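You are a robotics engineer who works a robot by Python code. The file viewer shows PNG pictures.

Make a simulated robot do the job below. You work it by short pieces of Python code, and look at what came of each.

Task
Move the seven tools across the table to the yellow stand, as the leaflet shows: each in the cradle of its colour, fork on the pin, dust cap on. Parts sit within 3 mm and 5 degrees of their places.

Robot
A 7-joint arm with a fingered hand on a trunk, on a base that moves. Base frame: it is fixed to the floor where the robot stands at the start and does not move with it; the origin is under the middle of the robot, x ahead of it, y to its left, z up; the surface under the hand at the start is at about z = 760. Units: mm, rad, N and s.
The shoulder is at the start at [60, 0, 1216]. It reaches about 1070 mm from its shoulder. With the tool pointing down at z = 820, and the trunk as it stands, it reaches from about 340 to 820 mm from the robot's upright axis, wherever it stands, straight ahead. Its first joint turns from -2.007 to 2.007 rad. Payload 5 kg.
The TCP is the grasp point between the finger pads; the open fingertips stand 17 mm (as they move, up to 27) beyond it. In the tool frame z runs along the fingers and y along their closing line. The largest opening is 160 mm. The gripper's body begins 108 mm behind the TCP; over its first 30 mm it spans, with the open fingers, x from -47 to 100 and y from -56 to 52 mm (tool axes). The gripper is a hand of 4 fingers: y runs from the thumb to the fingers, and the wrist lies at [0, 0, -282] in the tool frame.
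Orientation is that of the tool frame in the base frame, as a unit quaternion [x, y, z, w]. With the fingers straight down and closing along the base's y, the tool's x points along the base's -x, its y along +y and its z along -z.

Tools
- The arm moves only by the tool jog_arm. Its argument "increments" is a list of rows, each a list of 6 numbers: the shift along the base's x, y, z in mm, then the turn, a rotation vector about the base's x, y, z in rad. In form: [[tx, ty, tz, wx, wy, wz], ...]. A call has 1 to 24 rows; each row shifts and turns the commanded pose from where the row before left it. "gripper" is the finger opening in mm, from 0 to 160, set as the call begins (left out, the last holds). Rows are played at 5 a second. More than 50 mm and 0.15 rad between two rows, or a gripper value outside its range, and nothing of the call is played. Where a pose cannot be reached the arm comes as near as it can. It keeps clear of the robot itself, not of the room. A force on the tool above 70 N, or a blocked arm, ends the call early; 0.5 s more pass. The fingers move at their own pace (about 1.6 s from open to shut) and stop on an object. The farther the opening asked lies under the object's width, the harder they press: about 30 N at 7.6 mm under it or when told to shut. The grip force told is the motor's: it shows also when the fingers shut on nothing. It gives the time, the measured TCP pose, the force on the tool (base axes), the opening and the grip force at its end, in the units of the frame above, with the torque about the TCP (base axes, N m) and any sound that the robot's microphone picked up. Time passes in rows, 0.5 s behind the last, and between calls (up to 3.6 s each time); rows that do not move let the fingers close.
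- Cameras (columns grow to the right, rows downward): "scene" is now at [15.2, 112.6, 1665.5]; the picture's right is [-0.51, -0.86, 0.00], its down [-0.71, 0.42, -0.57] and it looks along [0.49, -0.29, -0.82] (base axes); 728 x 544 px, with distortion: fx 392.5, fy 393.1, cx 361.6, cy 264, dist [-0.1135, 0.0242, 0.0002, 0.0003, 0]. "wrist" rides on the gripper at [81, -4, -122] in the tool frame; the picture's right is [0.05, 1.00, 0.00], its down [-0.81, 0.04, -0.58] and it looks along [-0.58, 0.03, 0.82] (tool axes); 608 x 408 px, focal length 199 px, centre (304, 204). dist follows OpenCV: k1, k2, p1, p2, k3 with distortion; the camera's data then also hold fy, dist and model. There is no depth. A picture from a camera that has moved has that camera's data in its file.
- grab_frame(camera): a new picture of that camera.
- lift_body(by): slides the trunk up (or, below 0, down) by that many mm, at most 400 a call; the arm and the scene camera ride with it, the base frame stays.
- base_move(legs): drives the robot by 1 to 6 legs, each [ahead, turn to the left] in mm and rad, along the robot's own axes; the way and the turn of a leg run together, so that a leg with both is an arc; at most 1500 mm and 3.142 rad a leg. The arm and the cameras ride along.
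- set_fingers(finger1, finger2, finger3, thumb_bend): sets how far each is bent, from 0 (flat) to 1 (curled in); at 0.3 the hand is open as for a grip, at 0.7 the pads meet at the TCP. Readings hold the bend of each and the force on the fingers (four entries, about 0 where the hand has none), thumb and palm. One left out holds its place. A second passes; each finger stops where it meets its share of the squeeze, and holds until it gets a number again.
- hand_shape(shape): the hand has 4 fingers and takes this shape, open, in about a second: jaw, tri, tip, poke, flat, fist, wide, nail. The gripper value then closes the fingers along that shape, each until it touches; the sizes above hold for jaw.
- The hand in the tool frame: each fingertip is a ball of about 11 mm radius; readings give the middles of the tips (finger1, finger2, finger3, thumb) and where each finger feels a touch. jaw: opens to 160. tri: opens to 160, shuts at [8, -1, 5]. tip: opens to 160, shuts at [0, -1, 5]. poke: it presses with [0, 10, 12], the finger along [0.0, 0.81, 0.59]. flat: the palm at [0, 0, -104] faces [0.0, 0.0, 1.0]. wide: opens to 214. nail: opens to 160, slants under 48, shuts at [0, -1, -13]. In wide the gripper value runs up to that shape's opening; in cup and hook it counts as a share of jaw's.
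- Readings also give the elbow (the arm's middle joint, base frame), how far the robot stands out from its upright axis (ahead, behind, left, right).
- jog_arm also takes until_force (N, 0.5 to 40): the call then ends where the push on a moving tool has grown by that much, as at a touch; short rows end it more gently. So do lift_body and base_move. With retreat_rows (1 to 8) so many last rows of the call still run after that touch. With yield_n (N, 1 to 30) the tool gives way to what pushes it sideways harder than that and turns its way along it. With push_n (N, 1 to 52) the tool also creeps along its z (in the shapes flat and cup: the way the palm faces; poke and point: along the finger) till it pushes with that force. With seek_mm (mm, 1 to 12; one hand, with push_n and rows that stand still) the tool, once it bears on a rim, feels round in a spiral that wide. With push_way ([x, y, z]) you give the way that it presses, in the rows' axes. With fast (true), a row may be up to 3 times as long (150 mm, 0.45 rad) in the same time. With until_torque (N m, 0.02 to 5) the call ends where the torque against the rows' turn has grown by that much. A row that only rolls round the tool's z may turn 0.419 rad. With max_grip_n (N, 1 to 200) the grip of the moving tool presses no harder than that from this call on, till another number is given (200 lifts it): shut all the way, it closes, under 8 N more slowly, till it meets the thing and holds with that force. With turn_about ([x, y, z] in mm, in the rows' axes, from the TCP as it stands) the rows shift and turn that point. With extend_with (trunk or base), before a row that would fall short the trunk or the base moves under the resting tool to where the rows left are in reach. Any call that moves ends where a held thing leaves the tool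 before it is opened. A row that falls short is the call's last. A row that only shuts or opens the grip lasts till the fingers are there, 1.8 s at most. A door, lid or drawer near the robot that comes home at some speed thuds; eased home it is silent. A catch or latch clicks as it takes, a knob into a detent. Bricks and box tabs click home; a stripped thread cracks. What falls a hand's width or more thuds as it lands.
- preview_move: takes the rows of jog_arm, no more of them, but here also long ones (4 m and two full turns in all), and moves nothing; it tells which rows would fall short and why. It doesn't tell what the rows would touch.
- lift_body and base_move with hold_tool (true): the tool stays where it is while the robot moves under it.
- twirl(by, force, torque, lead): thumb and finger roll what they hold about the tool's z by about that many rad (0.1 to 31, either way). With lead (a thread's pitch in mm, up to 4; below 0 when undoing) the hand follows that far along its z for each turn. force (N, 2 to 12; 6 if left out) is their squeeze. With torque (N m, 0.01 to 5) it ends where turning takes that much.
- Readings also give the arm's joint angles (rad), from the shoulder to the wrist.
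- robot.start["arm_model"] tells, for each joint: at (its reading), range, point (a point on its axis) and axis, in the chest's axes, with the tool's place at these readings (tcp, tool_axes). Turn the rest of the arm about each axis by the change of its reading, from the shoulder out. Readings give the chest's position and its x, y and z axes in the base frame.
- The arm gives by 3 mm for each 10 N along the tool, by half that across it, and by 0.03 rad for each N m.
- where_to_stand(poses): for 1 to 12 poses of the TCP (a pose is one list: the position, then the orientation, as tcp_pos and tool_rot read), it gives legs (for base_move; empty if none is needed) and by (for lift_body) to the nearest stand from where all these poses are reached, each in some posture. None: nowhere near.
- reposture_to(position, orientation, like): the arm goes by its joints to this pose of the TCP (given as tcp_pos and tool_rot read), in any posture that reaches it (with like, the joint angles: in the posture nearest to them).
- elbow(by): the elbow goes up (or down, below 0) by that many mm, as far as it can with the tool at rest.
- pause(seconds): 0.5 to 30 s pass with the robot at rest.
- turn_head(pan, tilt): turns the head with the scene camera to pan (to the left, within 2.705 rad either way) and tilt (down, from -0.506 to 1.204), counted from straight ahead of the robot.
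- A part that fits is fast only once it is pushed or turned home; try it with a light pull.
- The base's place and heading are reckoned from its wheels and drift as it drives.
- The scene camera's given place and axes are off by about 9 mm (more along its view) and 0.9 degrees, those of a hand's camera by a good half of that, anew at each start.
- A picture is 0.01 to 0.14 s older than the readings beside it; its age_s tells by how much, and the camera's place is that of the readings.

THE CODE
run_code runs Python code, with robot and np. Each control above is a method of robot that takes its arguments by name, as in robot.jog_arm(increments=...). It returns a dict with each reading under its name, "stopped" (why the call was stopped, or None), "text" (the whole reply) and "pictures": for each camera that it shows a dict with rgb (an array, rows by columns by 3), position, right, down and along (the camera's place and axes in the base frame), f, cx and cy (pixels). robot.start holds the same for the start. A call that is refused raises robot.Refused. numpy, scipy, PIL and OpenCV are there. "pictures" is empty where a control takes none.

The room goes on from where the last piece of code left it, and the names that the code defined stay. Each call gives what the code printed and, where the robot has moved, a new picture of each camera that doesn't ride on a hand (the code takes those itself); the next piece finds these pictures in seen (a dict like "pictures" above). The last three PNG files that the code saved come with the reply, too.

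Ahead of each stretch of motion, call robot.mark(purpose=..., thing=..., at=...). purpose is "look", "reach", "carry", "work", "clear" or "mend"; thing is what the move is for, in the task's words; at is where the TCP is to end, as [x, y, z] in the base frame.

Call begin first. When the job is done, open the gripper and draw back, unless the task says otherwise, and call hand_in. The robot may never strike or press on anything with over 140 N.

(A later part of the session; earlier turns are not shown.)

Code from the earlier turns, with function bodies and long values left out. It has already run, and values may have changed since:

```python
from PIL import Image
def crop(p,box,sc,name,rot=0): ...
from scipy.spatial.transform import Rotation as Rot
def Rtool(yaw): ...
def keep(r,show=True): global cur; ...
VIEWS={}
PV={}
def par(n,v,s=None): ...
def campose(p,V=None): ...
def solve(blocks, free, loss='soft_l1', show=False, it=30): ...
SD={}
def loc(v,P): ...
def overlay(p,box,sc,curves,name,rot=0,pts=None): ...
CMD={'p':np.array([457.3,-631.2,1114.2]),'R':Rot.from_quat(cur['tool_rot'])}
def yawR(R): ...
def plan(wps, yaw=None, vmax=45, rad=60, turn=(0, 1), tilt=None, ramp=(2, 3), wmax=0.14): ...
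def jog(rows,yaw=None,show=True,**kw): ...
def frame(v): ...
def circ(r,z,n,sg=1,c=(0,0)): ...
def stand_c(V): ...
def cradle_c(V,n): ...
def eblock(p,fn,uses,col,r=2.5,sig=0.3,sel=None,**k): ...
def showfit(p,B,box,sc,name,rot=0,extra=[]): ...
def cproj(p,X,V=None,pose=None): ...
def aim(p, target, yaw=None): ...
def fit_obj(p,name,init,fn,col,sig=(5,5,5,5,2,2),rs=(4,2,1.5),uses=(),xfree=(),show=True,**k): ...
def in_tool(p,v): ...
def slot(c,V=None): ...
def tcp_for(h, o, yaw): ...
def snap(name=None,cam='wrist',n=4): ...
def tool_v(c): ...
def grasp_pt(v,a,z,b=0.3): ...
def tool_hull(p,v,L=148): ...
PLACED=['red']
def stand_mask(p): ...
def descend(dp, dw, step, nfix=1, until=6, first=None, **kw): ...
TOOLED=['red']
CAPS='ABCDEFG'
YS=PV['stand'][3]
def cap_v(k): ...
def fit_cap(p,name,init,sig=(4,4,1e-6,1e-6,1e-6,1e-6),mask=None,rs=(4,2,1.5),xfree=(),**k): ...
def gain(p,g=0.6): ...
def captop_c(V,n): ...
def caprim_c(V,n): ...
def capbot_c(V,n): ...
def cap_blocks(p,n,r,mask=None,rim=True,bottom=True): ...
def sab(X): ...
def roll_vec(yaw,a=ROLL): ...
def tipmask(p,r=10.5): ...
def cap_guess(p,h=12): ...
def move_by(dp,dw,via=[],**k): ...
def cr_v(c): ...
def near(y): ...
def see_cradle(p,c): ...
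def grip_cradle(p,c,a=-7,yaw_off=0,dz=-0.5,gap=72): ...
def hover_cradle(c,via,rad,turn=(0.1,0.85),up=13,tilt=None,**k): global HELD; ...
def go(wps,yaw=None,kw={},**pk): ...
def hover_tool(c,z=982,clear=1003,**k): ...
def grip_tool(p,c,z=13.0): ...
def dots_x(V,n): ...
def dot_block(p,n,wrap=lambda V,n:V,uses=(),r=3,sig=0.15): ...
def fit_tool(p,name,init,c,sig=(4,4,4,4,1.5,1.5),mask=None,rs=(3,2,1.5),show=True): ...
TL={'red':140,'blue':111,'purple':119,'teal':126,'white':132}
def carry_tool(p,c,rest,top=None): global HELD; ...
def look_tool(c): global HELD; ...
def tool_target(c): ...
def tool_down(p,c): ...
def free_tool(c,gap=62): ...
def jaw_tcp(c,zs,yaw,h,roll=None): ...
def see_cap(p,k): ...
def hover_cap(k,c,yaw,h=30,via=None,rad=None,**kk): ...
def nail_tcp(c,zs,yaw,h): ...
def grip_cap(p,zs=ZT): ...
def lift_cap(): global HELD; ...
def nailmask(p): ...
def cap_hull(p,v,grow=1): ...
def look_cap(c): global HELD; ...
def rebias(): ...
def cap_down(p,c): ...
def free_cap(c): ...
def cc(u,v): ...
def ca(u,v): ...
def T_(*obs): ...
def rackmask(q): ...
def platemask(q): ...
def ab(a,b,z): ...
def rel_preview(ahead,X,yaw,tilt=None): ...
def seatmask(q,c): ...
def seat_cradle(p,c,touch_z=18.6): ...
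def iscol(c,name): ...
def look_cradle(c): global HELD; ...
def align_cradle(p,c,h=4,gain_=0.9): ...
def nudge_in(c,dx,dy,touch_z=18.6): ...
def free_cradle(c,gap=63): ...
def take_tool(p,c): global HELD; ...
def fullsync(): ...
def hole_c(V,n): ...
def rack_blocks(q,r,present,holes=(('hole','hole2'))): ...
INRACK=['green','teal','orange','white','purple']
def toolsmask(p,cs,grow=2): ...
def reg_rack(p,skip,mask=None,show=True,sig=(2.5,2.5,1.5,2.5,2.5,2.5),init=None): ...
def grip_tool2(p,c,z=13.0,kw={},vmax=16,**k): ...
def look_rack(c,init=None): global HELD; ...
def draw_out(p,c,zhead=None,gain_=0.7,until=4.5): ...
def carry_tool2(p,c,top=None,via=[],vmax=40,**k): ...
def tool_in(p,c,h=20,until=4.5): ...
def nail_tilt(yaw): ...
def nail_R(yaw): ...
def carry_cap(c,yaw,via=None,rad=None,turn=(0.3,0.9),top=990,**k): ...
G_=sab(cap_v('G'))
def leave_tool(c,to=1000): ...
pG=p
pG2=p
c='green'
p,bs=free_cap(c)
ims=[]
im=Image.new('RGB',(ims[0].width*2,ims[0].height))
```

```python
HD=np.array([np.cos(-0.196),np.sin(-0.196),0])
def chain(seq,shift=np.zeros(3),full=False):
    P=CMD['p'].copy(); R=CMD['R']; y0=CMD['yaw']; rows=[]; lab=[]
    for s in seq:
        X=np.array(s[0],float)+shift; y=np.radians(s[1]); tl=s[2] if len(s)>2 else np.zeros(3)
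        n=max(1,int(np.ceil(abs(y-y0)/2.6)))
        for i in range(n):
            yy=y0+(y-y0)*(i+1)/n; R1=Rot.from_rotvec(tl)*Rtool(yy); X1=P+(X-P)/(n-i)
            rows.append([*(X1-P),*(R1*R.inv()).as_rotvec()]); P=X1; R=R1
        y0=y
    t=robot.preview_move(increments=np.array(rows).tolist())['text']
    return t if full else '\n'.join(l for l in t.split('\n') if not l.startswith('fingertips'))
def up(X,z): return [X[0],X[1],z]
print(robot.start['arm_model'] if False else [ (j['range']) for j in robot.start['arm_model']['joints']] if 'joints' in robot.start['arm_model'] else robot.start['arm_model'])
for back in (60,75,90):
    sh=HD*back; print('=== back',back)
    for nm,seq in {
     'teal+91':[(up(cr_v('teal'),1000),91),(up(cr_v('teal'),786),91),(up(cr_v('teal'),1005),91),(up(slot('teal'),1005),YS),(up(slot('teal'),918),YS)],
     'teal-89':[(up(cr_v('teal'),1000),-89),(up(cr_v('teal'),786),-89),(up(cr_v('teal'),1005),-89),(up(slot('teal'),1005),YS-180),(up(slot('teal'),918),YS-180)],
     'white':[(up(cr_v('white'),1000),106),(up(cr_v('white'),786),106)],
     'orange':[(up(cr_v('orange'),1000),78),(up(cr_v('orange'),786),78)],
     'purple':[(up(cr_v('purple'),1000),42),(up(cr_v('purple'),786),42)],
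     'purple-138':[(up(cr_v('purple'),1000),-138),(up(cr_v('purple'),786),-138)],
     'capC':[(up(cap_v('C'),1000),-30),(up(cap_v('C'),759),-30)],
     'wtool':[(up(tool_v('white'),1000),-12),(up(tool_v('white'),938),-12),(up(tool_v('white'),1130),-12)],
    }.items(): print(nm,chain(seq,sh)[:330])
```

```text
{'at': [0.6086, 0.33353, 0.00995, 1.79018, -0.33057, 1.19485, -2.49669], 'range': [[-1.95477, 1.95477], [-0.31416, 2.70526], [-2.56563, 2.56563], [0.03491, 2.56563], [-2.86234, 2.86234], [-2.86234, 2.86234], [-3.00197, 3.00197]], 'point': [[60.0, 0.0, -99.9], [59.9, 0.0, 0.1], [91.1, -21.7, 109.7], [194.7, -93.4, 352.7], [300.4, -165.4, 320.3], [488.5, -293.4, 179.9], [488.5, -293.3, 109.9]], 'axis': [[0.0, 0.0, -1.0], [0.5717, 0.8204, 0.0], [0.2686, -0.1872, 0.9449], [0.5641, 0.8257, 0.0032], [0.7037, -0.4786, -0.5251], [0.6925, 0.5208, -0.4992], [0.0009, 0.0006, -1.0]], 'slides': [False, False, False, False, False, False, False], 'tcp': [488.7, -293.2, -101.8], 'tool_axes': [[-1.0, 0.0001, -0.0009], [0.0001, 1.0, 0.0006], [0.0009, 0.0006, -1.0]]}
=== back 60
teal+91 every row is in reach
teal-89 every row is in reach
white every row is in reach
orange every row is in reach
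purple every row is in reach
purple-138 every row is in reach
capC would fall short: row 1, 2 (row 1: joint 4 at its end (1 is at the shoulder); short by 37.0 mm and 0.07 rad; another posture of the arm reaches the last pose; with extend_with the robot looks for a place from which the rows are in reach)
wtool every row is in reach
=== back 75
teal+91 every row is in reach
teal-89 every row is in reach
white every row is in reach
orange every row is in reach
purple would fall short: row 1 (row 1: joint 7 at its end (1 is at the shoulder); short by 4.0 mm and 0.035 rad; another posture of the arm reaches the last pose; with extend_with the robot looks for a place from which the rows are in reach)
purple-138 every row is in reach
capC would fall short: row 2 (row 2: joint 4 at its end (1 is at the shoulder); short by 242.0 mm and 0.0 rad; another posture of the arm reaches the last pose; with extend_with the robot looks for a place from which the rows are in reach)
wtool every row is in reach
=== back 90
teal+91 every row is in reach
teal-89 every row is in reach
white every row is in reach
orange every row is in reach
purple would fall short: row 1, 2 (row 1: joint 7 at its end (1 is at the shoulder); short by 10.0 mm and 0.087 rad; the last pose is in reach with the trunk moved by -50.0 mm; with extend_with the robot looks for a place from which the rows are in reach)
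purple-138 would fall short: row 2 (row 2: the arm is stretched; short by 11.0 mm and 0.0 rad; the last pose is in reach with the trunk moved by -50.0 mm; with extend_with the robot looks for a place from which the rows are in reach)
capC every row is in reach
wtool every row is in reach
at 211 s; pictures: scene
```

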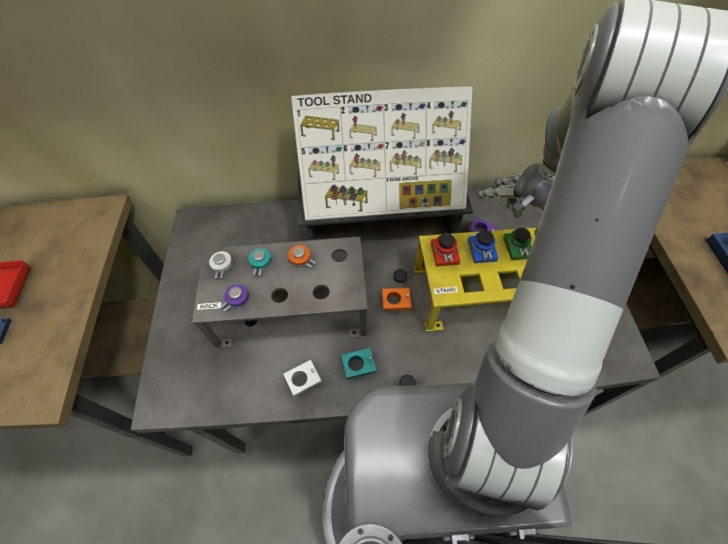

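```python
for c_ in ('teal','white','orange','purple'): print(c_,sab(cr_v(c_)),cr_v(c_)[3]-YS)
for k in 'ACEF': print(k,sab(cap_v(k)))
print(sab(PV['rack']),PV['standd'],PV['cd'] if 'cd' in PV else [k for k in PV if not k.startswith('n_')])
print([(k,np.round(v['tcp']).astype(int).tolist(),int(np.degrees(yawR(Rot.from_quat(v['quat']))))) for k,v in VIEWS.items() if v['cam']=='wrist' and 'quat' in v and not (k[1:-1].isdigit() and False)])
ps=snap(cam='scene',n=8); crop(ps,(180,190,620,400),3.4,'t.png')
```

```text
teal [-174.57  379.76 -115.01] 99.0299974040641
white [-200.54  514.66 -115.01] 114.0523203270713
orange [  -8.65  266.91 -115.01] 86.2490391449875
purple [ 201.73  -23.19 -115.01] 50.145764379229625
A [  67.61  238.21 -140.02]
C [-228.64  262.91 -140.02]
E [-200.78  -98.76 -140.02]
F [-179.57 -202.01 -140.02]
[ -0.24 539.25  16.27] [ 94.05  47.95 -50.    49.13  49.31 194.73 -99.75  99.73] ['cal_scene', 'cal_wrist', 'f_scene', 'f_wrist', 'pre', 'stand', 'standd', 'p_puS', 'p_sfFR', 'p_rFL', 'p_capB', 'p_whH', 'p_capD', 'p_teH', 'p_whS', 'p_rfL', 'p_rfR', 'p_greenS', 'p_capC', 'p_orH', 'p_capF', 'p_rFR', 'p_orS', 'p_reH', 'p_reS', 'p_teS', 'p_capE', 'p_blueS', 'p_capA', 'p_sfFL', 'p_rBR', 'p_blH', 'crd', 'b_scene', 'b_wrist', 'c_blue', 'c_red', 'c_white', 'c_teal', 'c_orange', 'zc', 'zcap', 'capd', 'zstud', 'studd', 'capA', 'capB', 'capC', 'capD', 'capE', 'capF', 's_blue', 's_green', 's_orange', 's_purple', 's_red', 's_teal', 's_white', 'h', 'td', 'zt', 't_blue', 't_green', 't_orange', 't_purple', 't_red', 't_teal', 't_white', 'k_red', 'rack', 'rackd', 'h5', 'k2', 'u_red', 'p_capG', 'capG', 'u2', 'k_blue', 'dotd', 'tb', 'tr', 'x', 'u_blue', 'q_blue', 'c_green', 'c_purple', 'k_green', 'hole', 'hole2', 'hole3', 'u_green', 'q_green']
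[('W1', [458, -632, 1114], -11), ('W0', [489, -292, 1115], 0), ('W2', [471, -170, 1069], -12), ('W3', [434, 88, 850], -18), ('W4', [432, 89, 785], -18), ('W5', [602, -419, 934], -8), ('W10_', [600, -419, 918], -8), ('W11_', [600, -419, 918], -8), ('W12_', [570, -11, 986], 33), ('W14_', [572, -11, 938], 33), ('W15_', [572, -11, 1048], 33), ('W16_', [610, -424, 1095], -8), ('W18_', [606, -423, 961], -7), ('W20_', [607, -423, 938], -7), ('W21_', [606, -422, 935], -7), ('W22_', [397, -342, 825], -8), ('W24_', [398, -347, 780], -8), ('W25_', [400, -346, 782], -8), ('W26_', [397, -347, 841], -8), ('W28_', [397, -347, 841], -8), ('W29_', [558, -404, 1000], -8), ('W31_', [537, -387, 952], -8), ('W33_', [536, -387, 925], -8), ('W35_', [537, -385, 901], -8), ('W36_', [538, -385, 900], -8), ('W37_', [536, -384, 962], -8), ('W38_', [607, -418, 954], -8), ('W39_', [608, -418, 938], -8), ('W40_', [607, -416, 975], -8), ('W41_', [478, 238, 843], 6), ('W42_', [477, 241, 786], 6), ('W43_', [589, -511, 938], -7), ('W44_', [588, -510, 926], -8), ('W45_', [588, -511, 919], -8), ('W46_', [587, -512, 919], -8), ('W47_', [644, -166, 979], 13), ('W48_', [645, -167, 938], 12), ('W49_', [594, -519, 1068], -8), ('W51_', [594, -517, 959], -8), ('W53_', [593, -517, 939], -8), ('W55_', [593, -516, 938], -8), ('W56_', [330, -475, 807], -8), ('W57_', [329, -479, 780], -8), ('W58_', [329, -478, 796], -8), ('W59_', [330, -475, 760], -7), ('W60_', [328, -476, 795], -7), ('W61_', [592, -509, 947], -67), ('W62_', [594, -511, 935], -67), ('W63_', [592, -513, 981], -68), ('W65_', [590, -513, 983], -68), ('W66_', [832, 23, 850], -58), ('W67_', [827, 25, 786], -59), ('W68_', [578, -603, 933], 171), ('W69_', [572, -602, 932], 171), ('W70_', [571, -602, 928], 172), ('W71_', [575, -603, 920], 172), ('W72_', [573,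 -602, 920], 172), ('W73_', [556, -105, 983], -55), ('W74_', [551, -108, 938], -55), ('W75_', [552, -107, 1041], -55), ('W77_', [552, -107, 1041], -55), ('W78_', [551, -106, 937], -63), ('W79_', [549, -108, 987], -63), ('W81_', [549, -107, 1046], -63), ('W82_', [575, -611, 1060], -6), ('W84_', [581, -610, 953], -6), ('W86_', [579, -608, 936], -5), ('W88_', [578, -608, 936], -5), ('W89_', [664, 220, 794], -97), ('W90_', [664, 222, 760], -98), ('W91_', [664, 222, 793], -98), ('W92_', [577, -605, 950], -68), ('W93_', [578, -603, 936], -68), ('W94_', [580, -603, 981], -68)]
at 211 s; pictures: t.png
```

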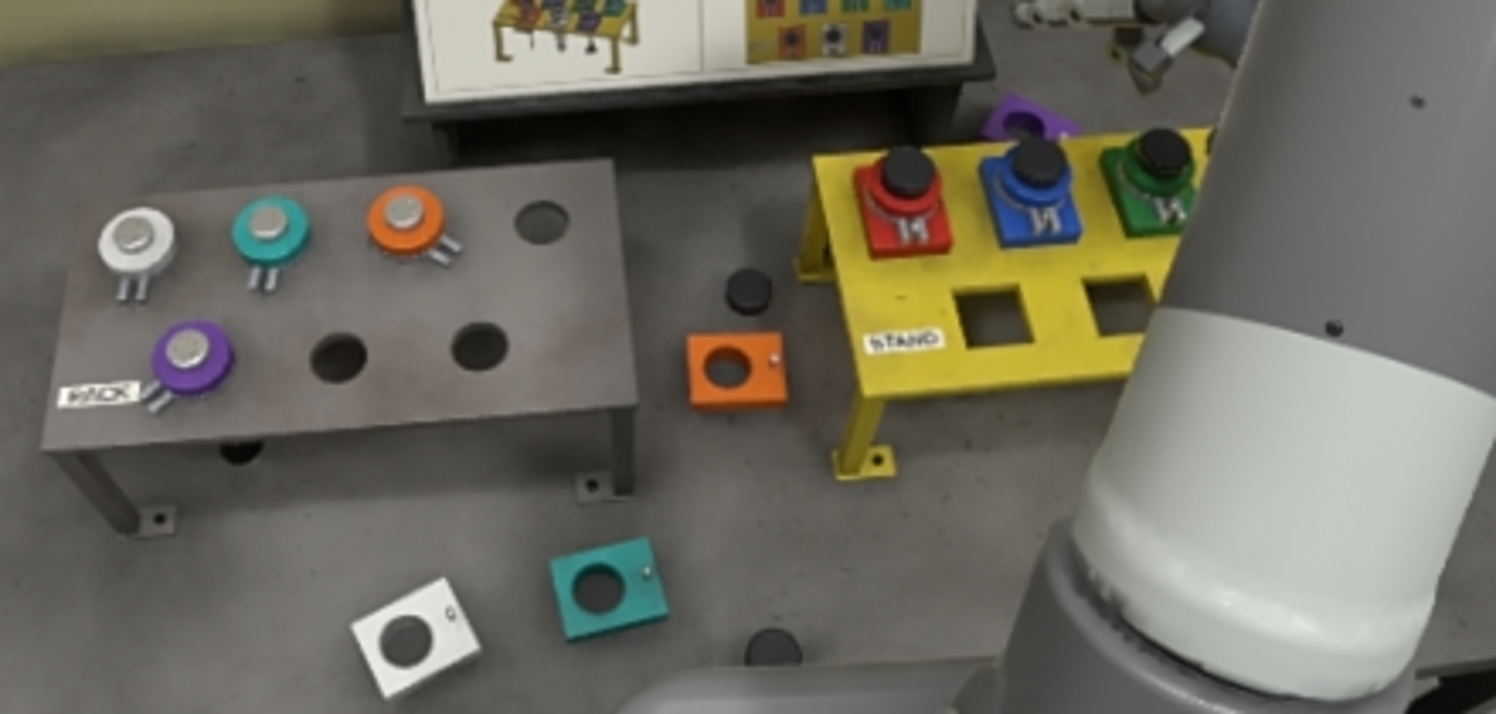

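```python
def wbox(a0,a1,b0,b1,z0,z1): return np.array([[a0,b0,z0],[a1,b1,z1]],float)
W={}
W['stand']=wbox(-100,100,-195,195,892,901.5); W['rack']=wbox(-100,100,345,733.5,908,917.5)
for sa in(-1,1):
    for nm,b0,sb,zt in(('sl',195,-1,893),('sr',-195,1,893),('rr',345,1,909),('rl',733.5,-1,909)):
        A=sorted([sa*97,sa*81]); B=sorted([b0+sb*3,b0+sb*19]); W[nm+str(sa)]=wbox(*A,*B,760,zt)
        A=sorted([sa*101,sa*77]); B=sorted([b0-sb*1,b0+sb*45]); W[nm+'f'+str(sa)]=wbox(*A,*B,760,767)
W['shelf']=wbox(164,330,39,498,895,911)
def box_lines(p,B):
    out=[]; C=lambda i,j,k:[B[i,0],B[j,1],B[k,2]]
    for e in [((0,j,k),(1,j,k)) for j in(0,1) for k in(0,1)]+[((i,0,k),(i,1,k)) for i in(0,1) for k in(0,1)]+[((i,j,0),(i,j,1)) for i in(0,1) for j in(0,1)]:
        P_=np.array([ab(*(np.array(C(*e[0]))*(1-t)+np.array(C(*e[1]))*t)) for t in np.linspace(0,1,14)])
        o,R=campose(p); cc_=(P_-o)@R; ok=(cc_[:,2]>15)&(np.hypot(cc_[:,0],cc_[:,1])<2*cc_[:,2])
        if ok.sum()>1: out.append((cproj(p,P_[ok]),(0,255,0)))
    return out
cs=sum([box_lines(ps,B) for B in W.values()],[]); overlay(gain(ps,.8),(180,190,620,400),3.4,cs,'t.png')
q=VIEWS['W94_']; cs=sum([box_lines(q,B) for B in W.values()],[]); overlay(gain(q,.8),(0,0,608,408),2.4,cs,'w.png')
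q=VIEWS['W66_']; cs=sum([box_lines(q,B) for B in W.values()],[]); overlay(gain(q,.8),(0,0,608,408),2.4,cs,'k.png')
```

```text
at 211 s; pictures: t.png, w.png, k.png
```

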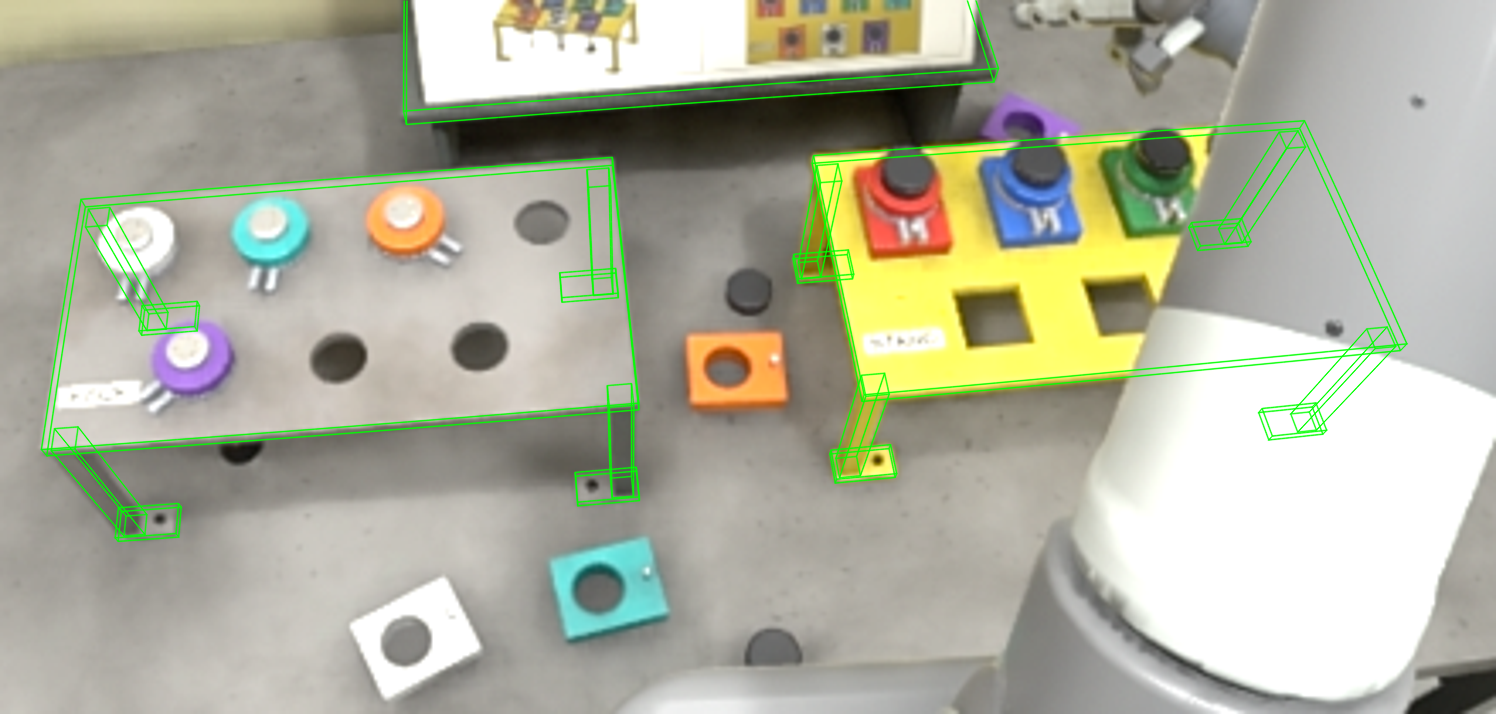

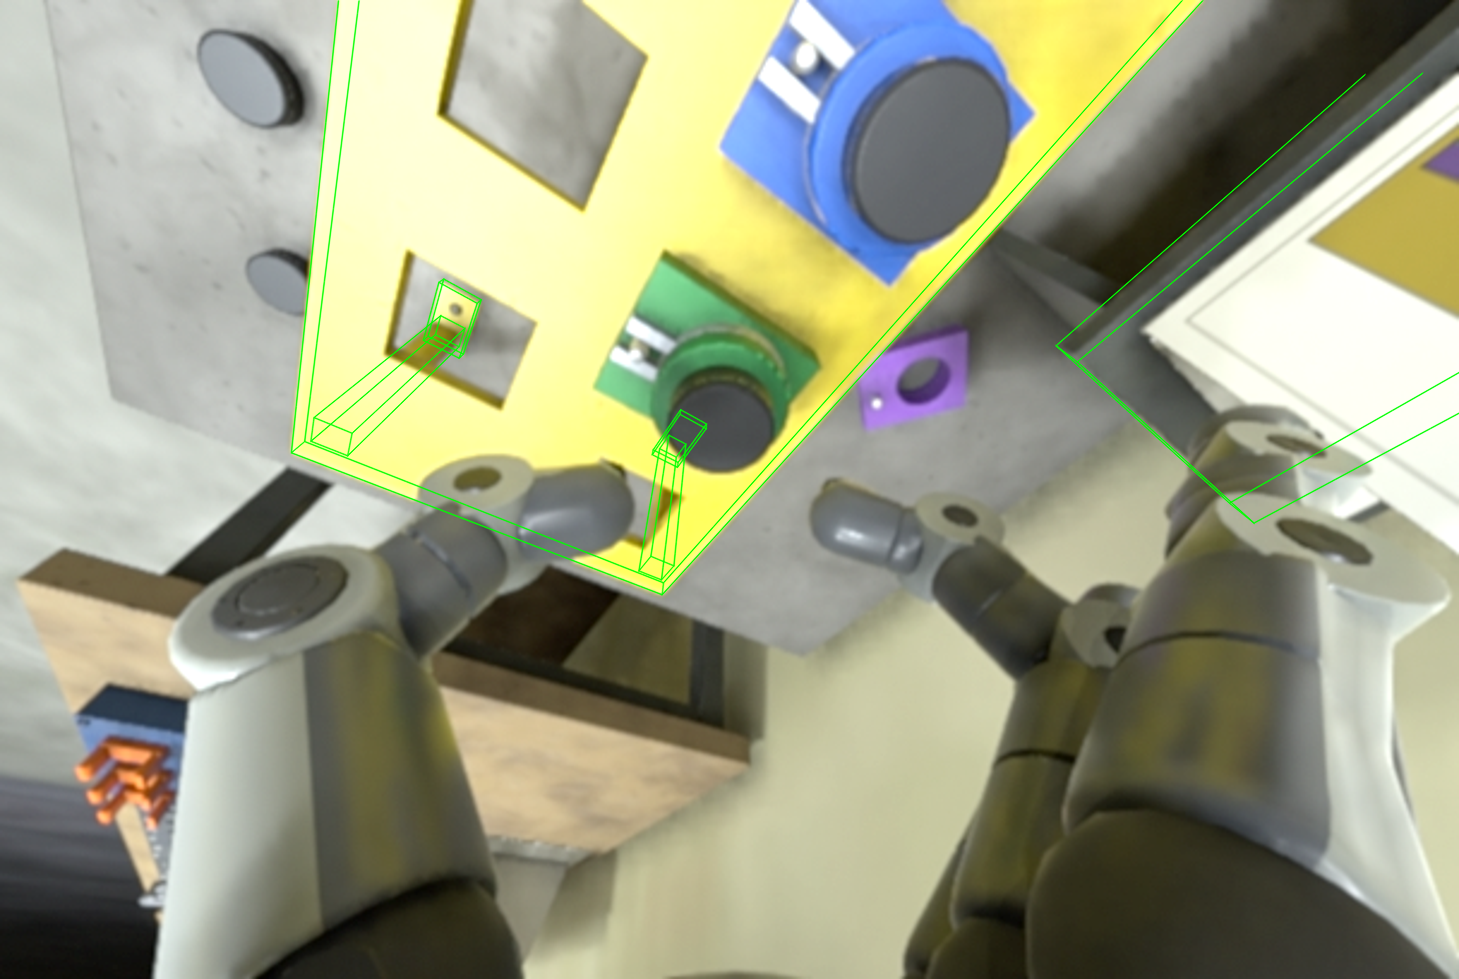

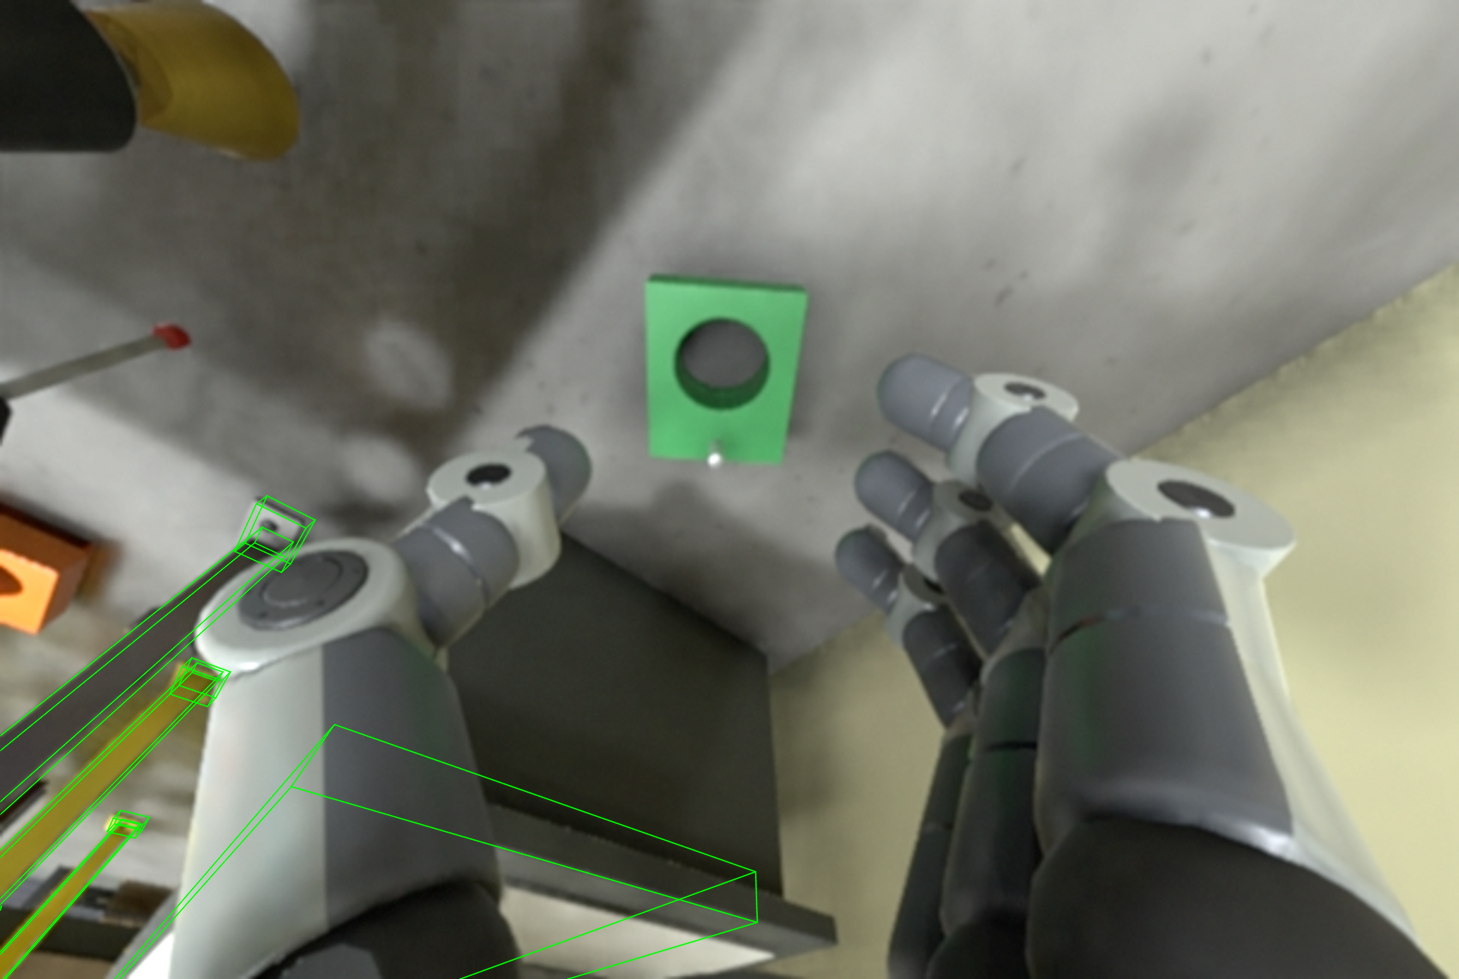

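```python
W['shelf']=wbox(163,370,38,499,893,911); W['shelfR']=wbox(170,370,52,78,760,895); W['shelfL']=wbox(170,370,458,484,760,895)
W['wall']=wbox(372,500,-900,1500,0,2000)
for i in range(8): W['leaf%d'%i]=wbox(160+i*18.5,380,56,484,911+i*33,944+i*33)
def world(skip=()):
    w=dict(W)
    for c_ in PLACED:
        s=sab(slot(c_)); w['k_'+c_]=wbox(s[0]-42.5,s[0]+28.5,s[1]-28.5,s[1]+28.5,901,917.5); w['pin_'+c_]=wbox(s[0]-38,s[0]-31,s[1]-3.5,s[1]+3.5,901,931)
    cyl={}
    for c_ in TOOLED:
        s=sab(slot(c_)); cyl['u_'+c_]=(s[0],s[1],26,917,937.5); cyl['q_'+c_]=(s[0],s[1],19,937,952); cyl['sh_'+c_]=(s[0],s[1],16,917-TL[c_],901)
    for c_ in INRACK:
        s=sab(tool_v(c_)); cyl['t_'+c_]=(s[0],s[1],26,917,937.5); cyl['ts_'+c_]=(s[0],s[1],14,937,946); cyl['sh_'+c_]=(s[0],s[1],16,917-TL[c_],917)
        s=sab(loc(tool_v(c_),[-33,0,0])); cyl['tf_'+c_]=(s[0],s[1],12,917,925)
    for k in CAPS: s=sab(cap_v(k)); cyl['cap'+k]=(s[0],s[1],19,760,776)
    for c_ in ('teal','orange','white','purple'):
        if c_ not in PLACED: s=sab(loc(cr_v(c_),[-7,0,0])); cyl['c_'+c_]=(s[0],s[1],44,760,790)
    return {k:v for k,v in w.items() if k not in skip},{k:v for k,v in cyl.items() if k not in skip}
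CAPS=list('ACEF')
def balls(shape,gap):
    out=[]
    def ch(L,nm):
        for (a,ra),(b,rb) in zip(L[:-1],L[1:]):
            for u in np.linspace(0,1,5): out.append((nm,*(np.array(a)*(1-u)+np.array(b)*u),ra*(1-u)+rb*u))
    y=gap/2+11
    if shape=='jaw':
        for nm,x,sg in(('f1',30,1),('f2',0,1),('f3',-30,1),('th',0,-1)):
            yy=y+(sg<0)*2; ch([((x,sg*yy,5),11),((x,sg*(yy*.8+19.5),-17),14),((x,sg*(yy*.25+(59 if sg<0 else 51)),-58),17),((x,sg*42,-100),18)],nm)
    else:
        for nm,sg in(('f2',1),('th',-1)):
            yy=y+(sg<0)*2; ch([((0,sg*yy,-13),11),((0,sg*(yy+26),-23),14),((0,sg*(80 if sg<0 else 72),-62),18),((0,sg*42,-100),18)],nm)
        for nm,x in(('f1',30),('f3',-30)):
            if gap>40: ch([((x,124,-14),11),((x,106,-35),14),((x,76,-68),17),((x,42,-100),18)],nm)
            else: ch([((x,97,4),11),((x,93,-20),14),((x,74,-60),17),((x,42,-100),18)],nm)
    for z in np.arange(-118,-168,-12):
        for x in np.linspace(-40,40,7):
            for yy in(-47,47): out.append(('body',x,yy,z,10))
        for yy in np.linspace(-47,47,7):
            for x in(-40,40): out.append(('body',x,yy,z,10))
    for z in np.arange(-180,-300,-20): out.append(('wrist',0,0,z,52))
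    for x in(60,75,90):
        for yy in(-19,-4,11):
            for z in(-118,-132): out.append(('cam',x,yy,z,10))
    return [o[0] for o in out],np.array([o[1:] for o in out],float)
def clear(P,R,shape,gap,skip=(),wd=None):
    nm,B=balls(shape,gap) if isinstance(shape,str) else shape; w,cyl=wd or world(skip)
    X=B[:,:3]@R.T+P; o_,M=frame(PV['stand']); S=(X-o_)@M; S[:,2]=X[:,2]; out={}
    for k,b in w.items():
        q=np.maximum(b[0]-S,S-b[1]); d=np.linalg.norm(np.maximum(q,0),axis=1)+np.minimum(q.max(1),0)-B[:,3]; i=d.argmin(); out[k]=(d[i],nm[i])
    for k,(a,b,r,z0,z1) in cyl.items():
        q=np.c_[np.hypot(S[:,0]-a,S[:,1]-b)-r,np.maximum(z0-S[:,2],S[:,2]-z1)]; d=np.linalg.norm(np.maximum(q,0),axis=1)+np.minimum(q.max(1),0)-B[:,3]; i=d.argmin(); out[k]=(d[i],nm[i])
    return out
def sweep(rows,shape,gap,skip=(),P=None,R=None,top=5,show=True):
    P=(CMD['p'] if P is None else np.array(P,float)).copy(); R=R or CMD['R']; best={}; bl=balls(shape,gap); wd=world(skip)
    for q in np.array(rows,float):
        n=max(1,int(np.linalg.norm(q[:3])/6),int(np.linalg.norm(q[3:])/.05))
        for i in range(n):
            P=P+q[:3]/n; R=Rot.from_rotvec(q[3:]/n)*R
            for k,(d,h) in clear(P,R.as_matrix(),bl,gap,wd=wd).items():
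                if k not in best or d<best[k][0]: best[k]=(d,h,P[2])
    L=sorted(best.items(),key=lambda x:x[1][0])[:top]
    if show: print('  clearance',['%s/%s %.1f z%d'%(k,v[1],v[0],v[2]) for k,v in L])
    return L[0][1][0]
def rows_from(P,R,wps,yaw=None,**k):
    save=dict(CMD); CMD['p']=np.array(P,float); CMD['R']=R; CMD['yaw']=yawR(R) if 'y0' not in k else k['y0']; k.pop('y0',0)
    try: rows,_=plan(wps,yaw,**k)
    finally: CMD.update(save)
    return rows
c='teal'; v=cr_v(c); yT=np.radians(v[3]); g=grasp_pt(v,-5,785.7); gs=sab(g); print(gs)
for gap in (80,72,57):
    print(gap,sorted([(round(d,1),k,h) for k,(d,h) in clear(g,Rtool(yT).as_matrix(),'jaw',gap,skip=('c_teal',)).items()])[:4])
for off,zh in((-22,835),(-20,825),(-14,815)):
    H=ab(gs[0]+off,gs[1]+3,zh); S0=ab(gs[0]-30,gs[1]+3,1000)
    sweep(rows_from(S0,Rtool(yT),[ab(gs[0]-28,gs[1]+3,860),H],yT,rad=20),'jaw',76,P=S0,R=Rtool(yT),top=3)
    sweep(rows_from(H,Rtool(yT),[g+[0,0,16],g],yT,rad=10,vmax=15),'jaw',72,skip=('c_teal',),P=H,R=Rtool(yT),top=3)
```

```text
[-174.08  374.77 -115.52]
80 [(np.float64(5.8), 'rr-1', 'th'), (np.float64(11.5), 'rack', 'body'), (np.float64(13.9), 'rrf-1', 'th'), (np.float64(44.3), 'capC', 'f1')]
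72 [(np.float64(6.0), 'rr-1', 'th'), (np.float64(11.5), 'rack', 'body'), (np.float64(17.2), 'rrf-1', 'th'), (np.float64(45.2), 'capC', 'f1')]
57 [(np.float64(6.3), 'rr-1', 'th'), (np.float64(11.5), 'rack', 'body'), (np.float64(23.3), 'rrf-1', 'th'), (np.float64(47.1), 'capC', 'f1')]
  clearance ['rack/th 11.0 z843', 'rr-1/th 20.7 z834', 'c_teal/th 29.0 z834']
  clearance ['rr-1/th 6.0 z788', 'rack/body 11.5 z785', 'rrf-1/th 17.2 z785']
  clearance ['rack/th 11.1 z847', 'c_teal/th 19.0 z824', 'rr-1/th 19.3 z824']
  clearance ['rr-1/th 6.0 z790', 'rack/body 11.5 z790', 'rrf-1/th 17.2 z785']
  clearance ['c_teal/th 9.0 z815', 'rack/th 9.9 z844', 'rr-1/th 15.2 z815']
  clearance ['rr-1/th 6.0 z790', 'rack/body 11.5 z790', 'rrf-1/th 17.2 z785']
at 211 s; pictures: none, as the robot has not moved
```

```python
robot.mark(purpose='reach',thing='teal cradle',at=list(g))
keep(robot.hand_shape(shape='jaw'))
r=keep(robot.base_move(legs=[[-75,0]])); print(r['text'])
fullsync()
p=snap(); 
par('n_'+p['name'],np.zeros(6),(4,4,1.5,2.5,2.5,4))
for rr in (6,4,2,1.5):
    b=eblock(p,stand_c,[],'yellow',rr,mask=stand_mask(p)); solve([b],['n_'+p['name']],it=6)
print(PV['n_'+p['name']],SD['n_'+p['name']]); showfit(p,[b],(0,0,608,408),2,'w.png')
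```

```text
t 212.1 tcp [579.5, -603.0, 981.1] yaw -68.3 F [0.3, -0.7, 1.0] T [-0.02, -0.01, 0.04] gap 159.4 grip 0.0 stop None
t 213.6 tcp [506.1, -587.5, 980.5] yaw -68.3 F [-0.4, 0.5, 0.0] T [-0.01, 0.01, 0.03] gap 160.0 grip 0.0 stop None
t: 213.6
tcp_pos: [506.1, -587.5, 980.5]
tool_rot: [0.56, 0.827, -0.013, 0.04]
force: [-0.4, 0.5, 0.0]
ft_torque: [-0.01, 0.01, 0.03]
finger_gap: 160.0
grip_force: 0.0
shape: jaw
bend: [0.3, 0.3, 0.3, 0.3]
finger forces: [0.0, 0.0, 0.0, 0.1, 0.0, 0.0]
fingertips: [[30.4, 91.7, 5.9], [-0.1, 90.0, 5.9], [-29.3, 89.7, 5.7], [-0.2, -93.8, 3.6]]
joint angles: [0.332, 0.557, -0.131, 1.848, -0.124, 0.77, -1.274]
elbow: [266.2, -378.2, 1524.8]
trunk travel left (down, up): [-826.0, 164.0]
robot x, y, heading: [5.9, -242.6, -0.2]
stands out: [669.0, 302.0, 345.0, 345.0]
chest position: [5.6, -244.3, 1217.9]
chest axes: [[0.9807, -0.1954, -0.0004], [0.1954, 0.9807, 0.0], [0.0004, -0.0001, 1.0]]
head pan, tilt: [-0.028, 1.0]
[ 1.58  0.72  1.33 -1.99 -0.28 -0.39] [0.11 0.08 0.1  0.76 1.06 0.58]
at 214 s; pictures: scene, w.png
```

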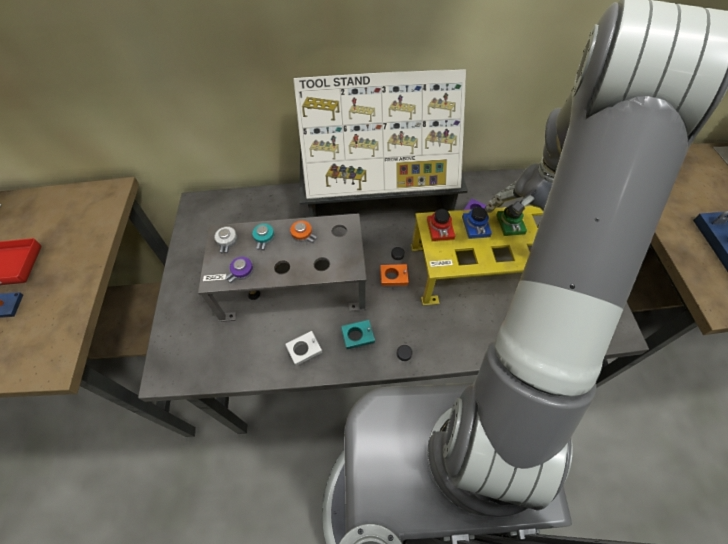

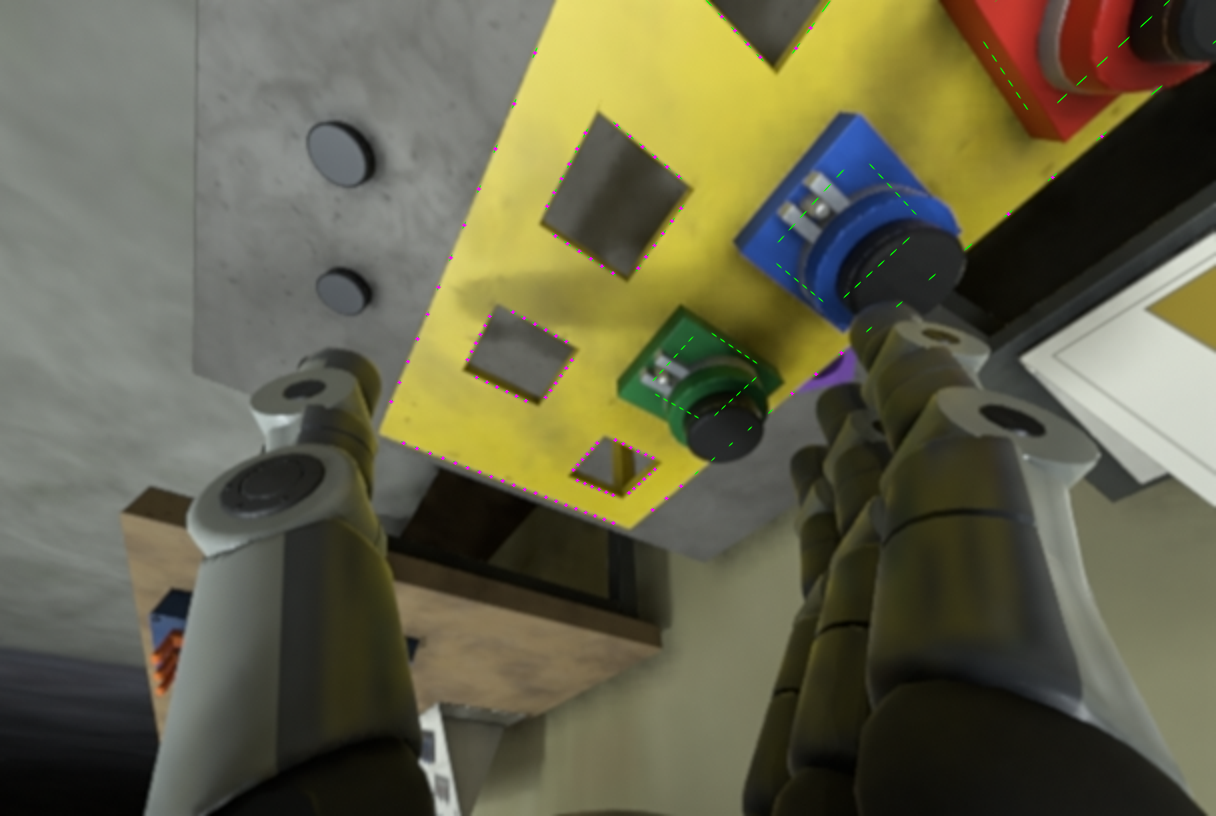

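```python
def gosafe(wps,yaw,shape,gap,skip=(),minc=4,kw={},**pk):
    rows,_=plan(wps,yaw,**{**dict(vmax=48),**pk}); d=sweep(rows,shape,gap,skip,top=4)
    assert d>=minc, 'too tight'
    return go(wps,yaw,kw=kw,**pk)
H=ab(gs[0]-18,gs[1]+3,822)
r=gosafe([ab(gs[0]-32,gs[1]-10,1000),ab(gs[0]-30,gs[1]+3,860),H],yT,'jaw',76,rad=[110,20],turn=(0,.8),kw=dict(gripper=76))
p=snap(); bs=see_cradle(p,c); showfit(p,bs,(0,0,608,408),2,'w.png')
```

```text
clearance ['rack/th 11.8 z838', 'c_teal/th 16.0 z822', 'q_green/f3 17.1 z980', 'rr-1/th 17.8 z822']
t 218.8 tcp [402.4, -150.3, 823.2] yaw 91.0 F [1.2, 0.1, 0.3] T [0.01, 0.0, 0.03] gap 76.6 grip 0.1 stop None
   cmd [ 403.28 -150.27  822.  ] 90.9 meas-cmd [-0.88 -0.03  1.2 ] [ 0.02 -2.83  1.51] q [-0.344, 0.691, 0.154, 2.356, -0.833, 0.159, -2.147]
h [ 419.75 -149.73  786.13   90.93    0.     -0.  ] +- [0.05 0.09 0.19 0.15 0.05 0.05] n 64 rms 0.15
  vs map [-1.14  1.06 -0.08  0.04]
at 219 s; pictures: scene, w.png
```

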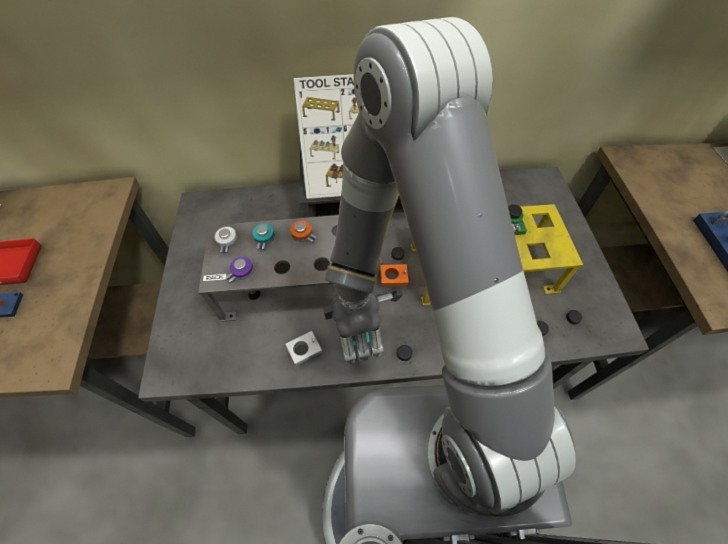

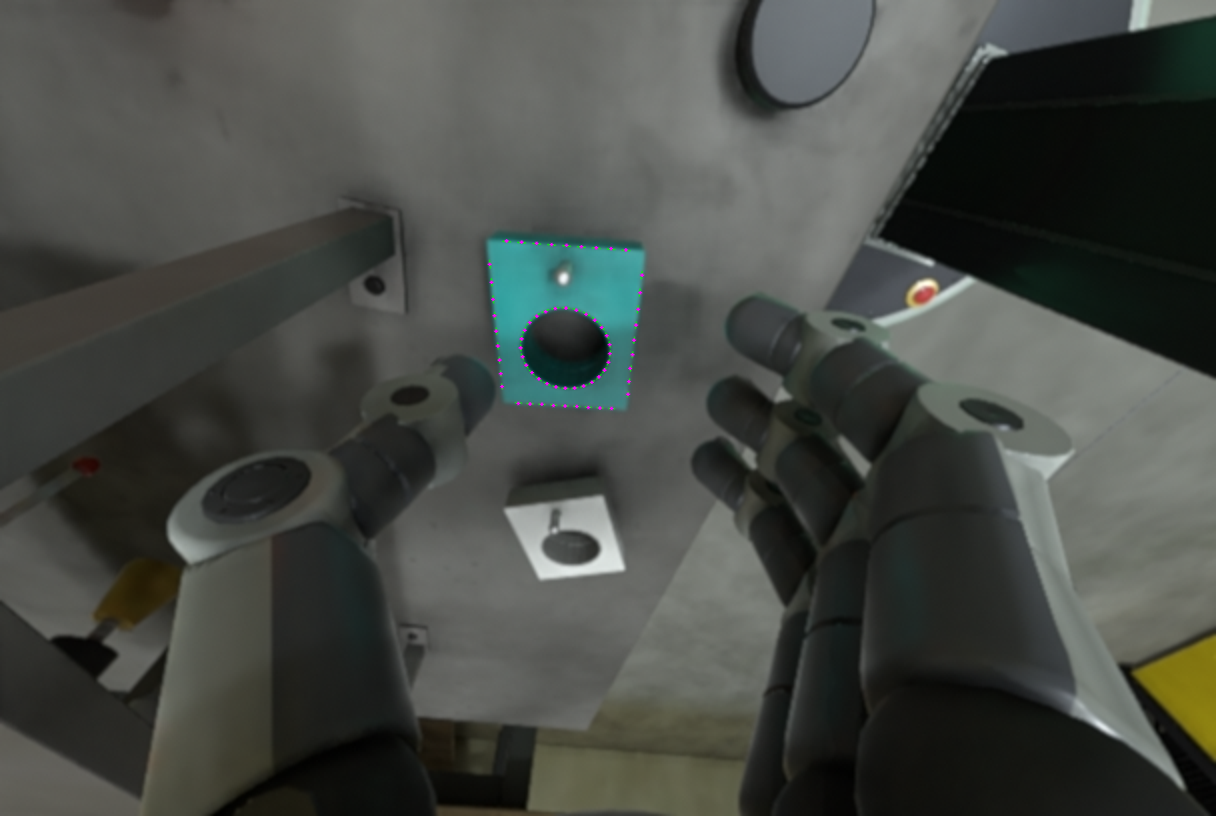

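```python
def grip_cradle(p,c,a=-7,yaw_off=0,dz=-0.5,gap=72,knee=None,tilt=None):
    v=PV['h'].copy(); g=grasp_pt(v,a,v[2]+dz); T=aim(p,g)
    r=go(([T+[0,0,knee]] if knee else [])+[T],yaw=near(np.radians(v[3]+yaw_off)),vmax=14 if knee else 22,rad=10,tilt=tilt,kw=dict(gripper=gap))
    r=jog([[0]*6],gripper=48); print('  touch',r.get('touch'),r['finger forces'])
    p=snap(); b=fit_obj(p,'h',v,cradle_c,c); h=in_tool(p,PV['h']); print('  held',h[0])
    return p,h,[b]
p,HELD,bs=grip_cradle(p,c,a=-5,knee=17); showfit(p,bs,(120,60,500,300),3.5,'s.png')
```

```text
t 220.3 tcp [419.7, -156.1, 784.6] yaw 91.0 F [0.8, 0.7, 1.3] T [0.02, -0.05, 0.01] gap 71.8 grip 0.1 stop None
   cmd [ 420.06 -155.01  784.54] 90.9 meas-cmd [-0.36 -1.09  0.06] [ 1.43 -1.4   0.78] q [-0.387, 0.806, 0.084, 2.278, -0.848, 0.096, -2.115]
t 221.8 tcp [419.8, -156.3, 784.4] yaw 91.0 F [0.0, 0.8, 0.1] T [-0.04, 0.0, 0.0] gap 53.1 grip 21.4 stop None
   cmd [ 420.06 -155.01  784.54] 90.9 meas-cmd [-0.26 -1.29 -0.14] [ 0.02 -2.83  0.78] q [-0.387, 0.806, 0.082, 2.278, -0.848, 0.094, -2.114]
  touch [[29.6, 29.1, 5.8], [0.1, 29.1, 6.3], [-29.9, 29.1, 6.0], [0.5, -28.7, 3.7]] [7.5, 7.4, 7.5, 0.0, 22.5, 0.0]
h [ 418.26 -150.19  785.74   91.11    0.3    -0.45] +- [0.05 0.11 0.17 0.15 0.19 0.34] n 62 rms 0.14
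  held [-5.05 -0.03 -1.51]
at 222 s; pictures: scene, s.png
```

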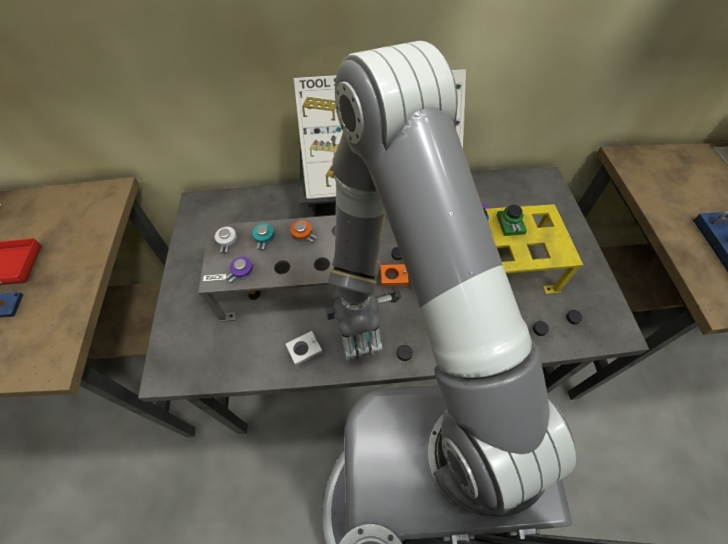

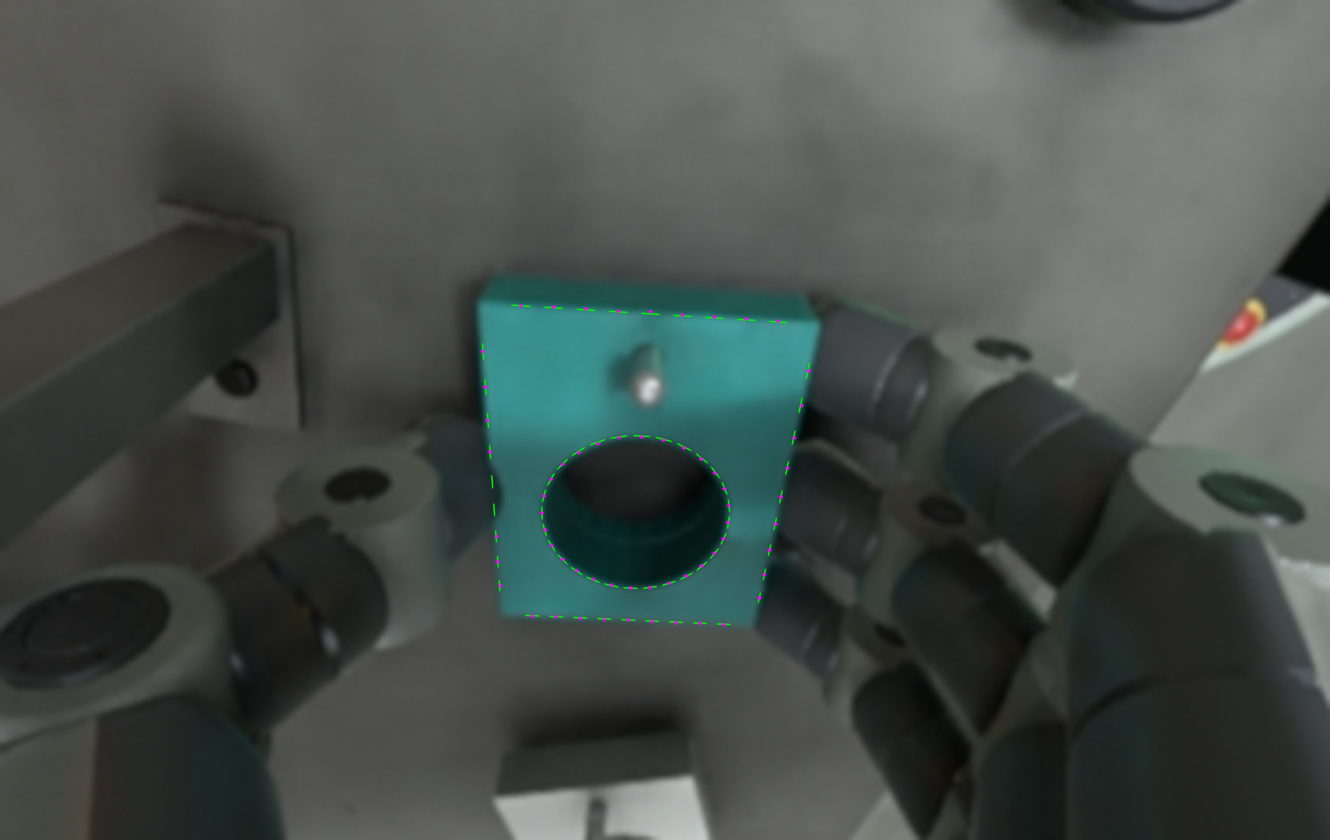

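```python
def hover_cradle(c,via,rad,turn=(0.1,0.85),up=9,minc=2,top=1005,**k):
    global HELD
    T,y=tcp_for(HELD,slot(c)+[0,0,25+up],YS)
    robot.mark(purpose='carry',thing=c+' cradle',at=list(T-[0,0,up+7]))
    r=gosafe(list(via)+[(T[0],T[1],top),T],y,'jaw',57,skip=('c_'+c,),minc=minc,rad=list(rad)+[40],turn=turn,**k); print('  touch',r.get('touch'))
    return look_cradle(c)
p,bs=hover_cradle(c,[CMD['p']+[0,0,12],ab(gs[0]-30,gs[1]+3,830),ab(gs[0]-30,gs[1],1005)],[8,20,70],turn=(.18,.85),up=8,minc=0)
showfit(p,bs,(120,60,500,300),3.5,'s.png')
```

```text
  clearance ['u_green/f2 7.1 z932', 'rr-1/th 7.9 z791', 'q_green/f2 8.5 z932', 'rack/body 13.5 z791']
t 226.5 tcp [561.9, -698.7, 934.5] yaw -7.9 F [0.0, 1.4, -1.7] T [0.02, -0.01, 0.02] gap 52.4 grip 17.6 stop None
   cmd [ 562.39 -697.16  932.7 ] -8.0 meas-cmd [-0.49 -1.54  1.8 ] [0.28 3.99 2.05] q [0.576, 0.913, 0.077, 1.309, -0.37, 1.082, -2.402]
  touch [[30.4, 28.9, 7.4], [-0.7, 28.1, 6.6], [-29.9, 27.9, 5.9], [-0.1, -30.3, 4.1]]
view [-0.72  1.85  0.35  2.64 -0.44 -0.1 ] +- [0.12 0.09 0.2  0.97 2.13 0.74] n 51 rms 0.11
h [ 566.57 -698.59  935.59   -8.16   -0.56    0.09] +- [0.11 0.05 0.17 0.15 0.34 0.2 ] n 61 rms 0.20
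  held [-5.26 -0.54 -1.23] plug-slot [-0.85 -0.91 12.37] yaw -0.012261074145479611
at 226 s; pictures: scene, s.png
```

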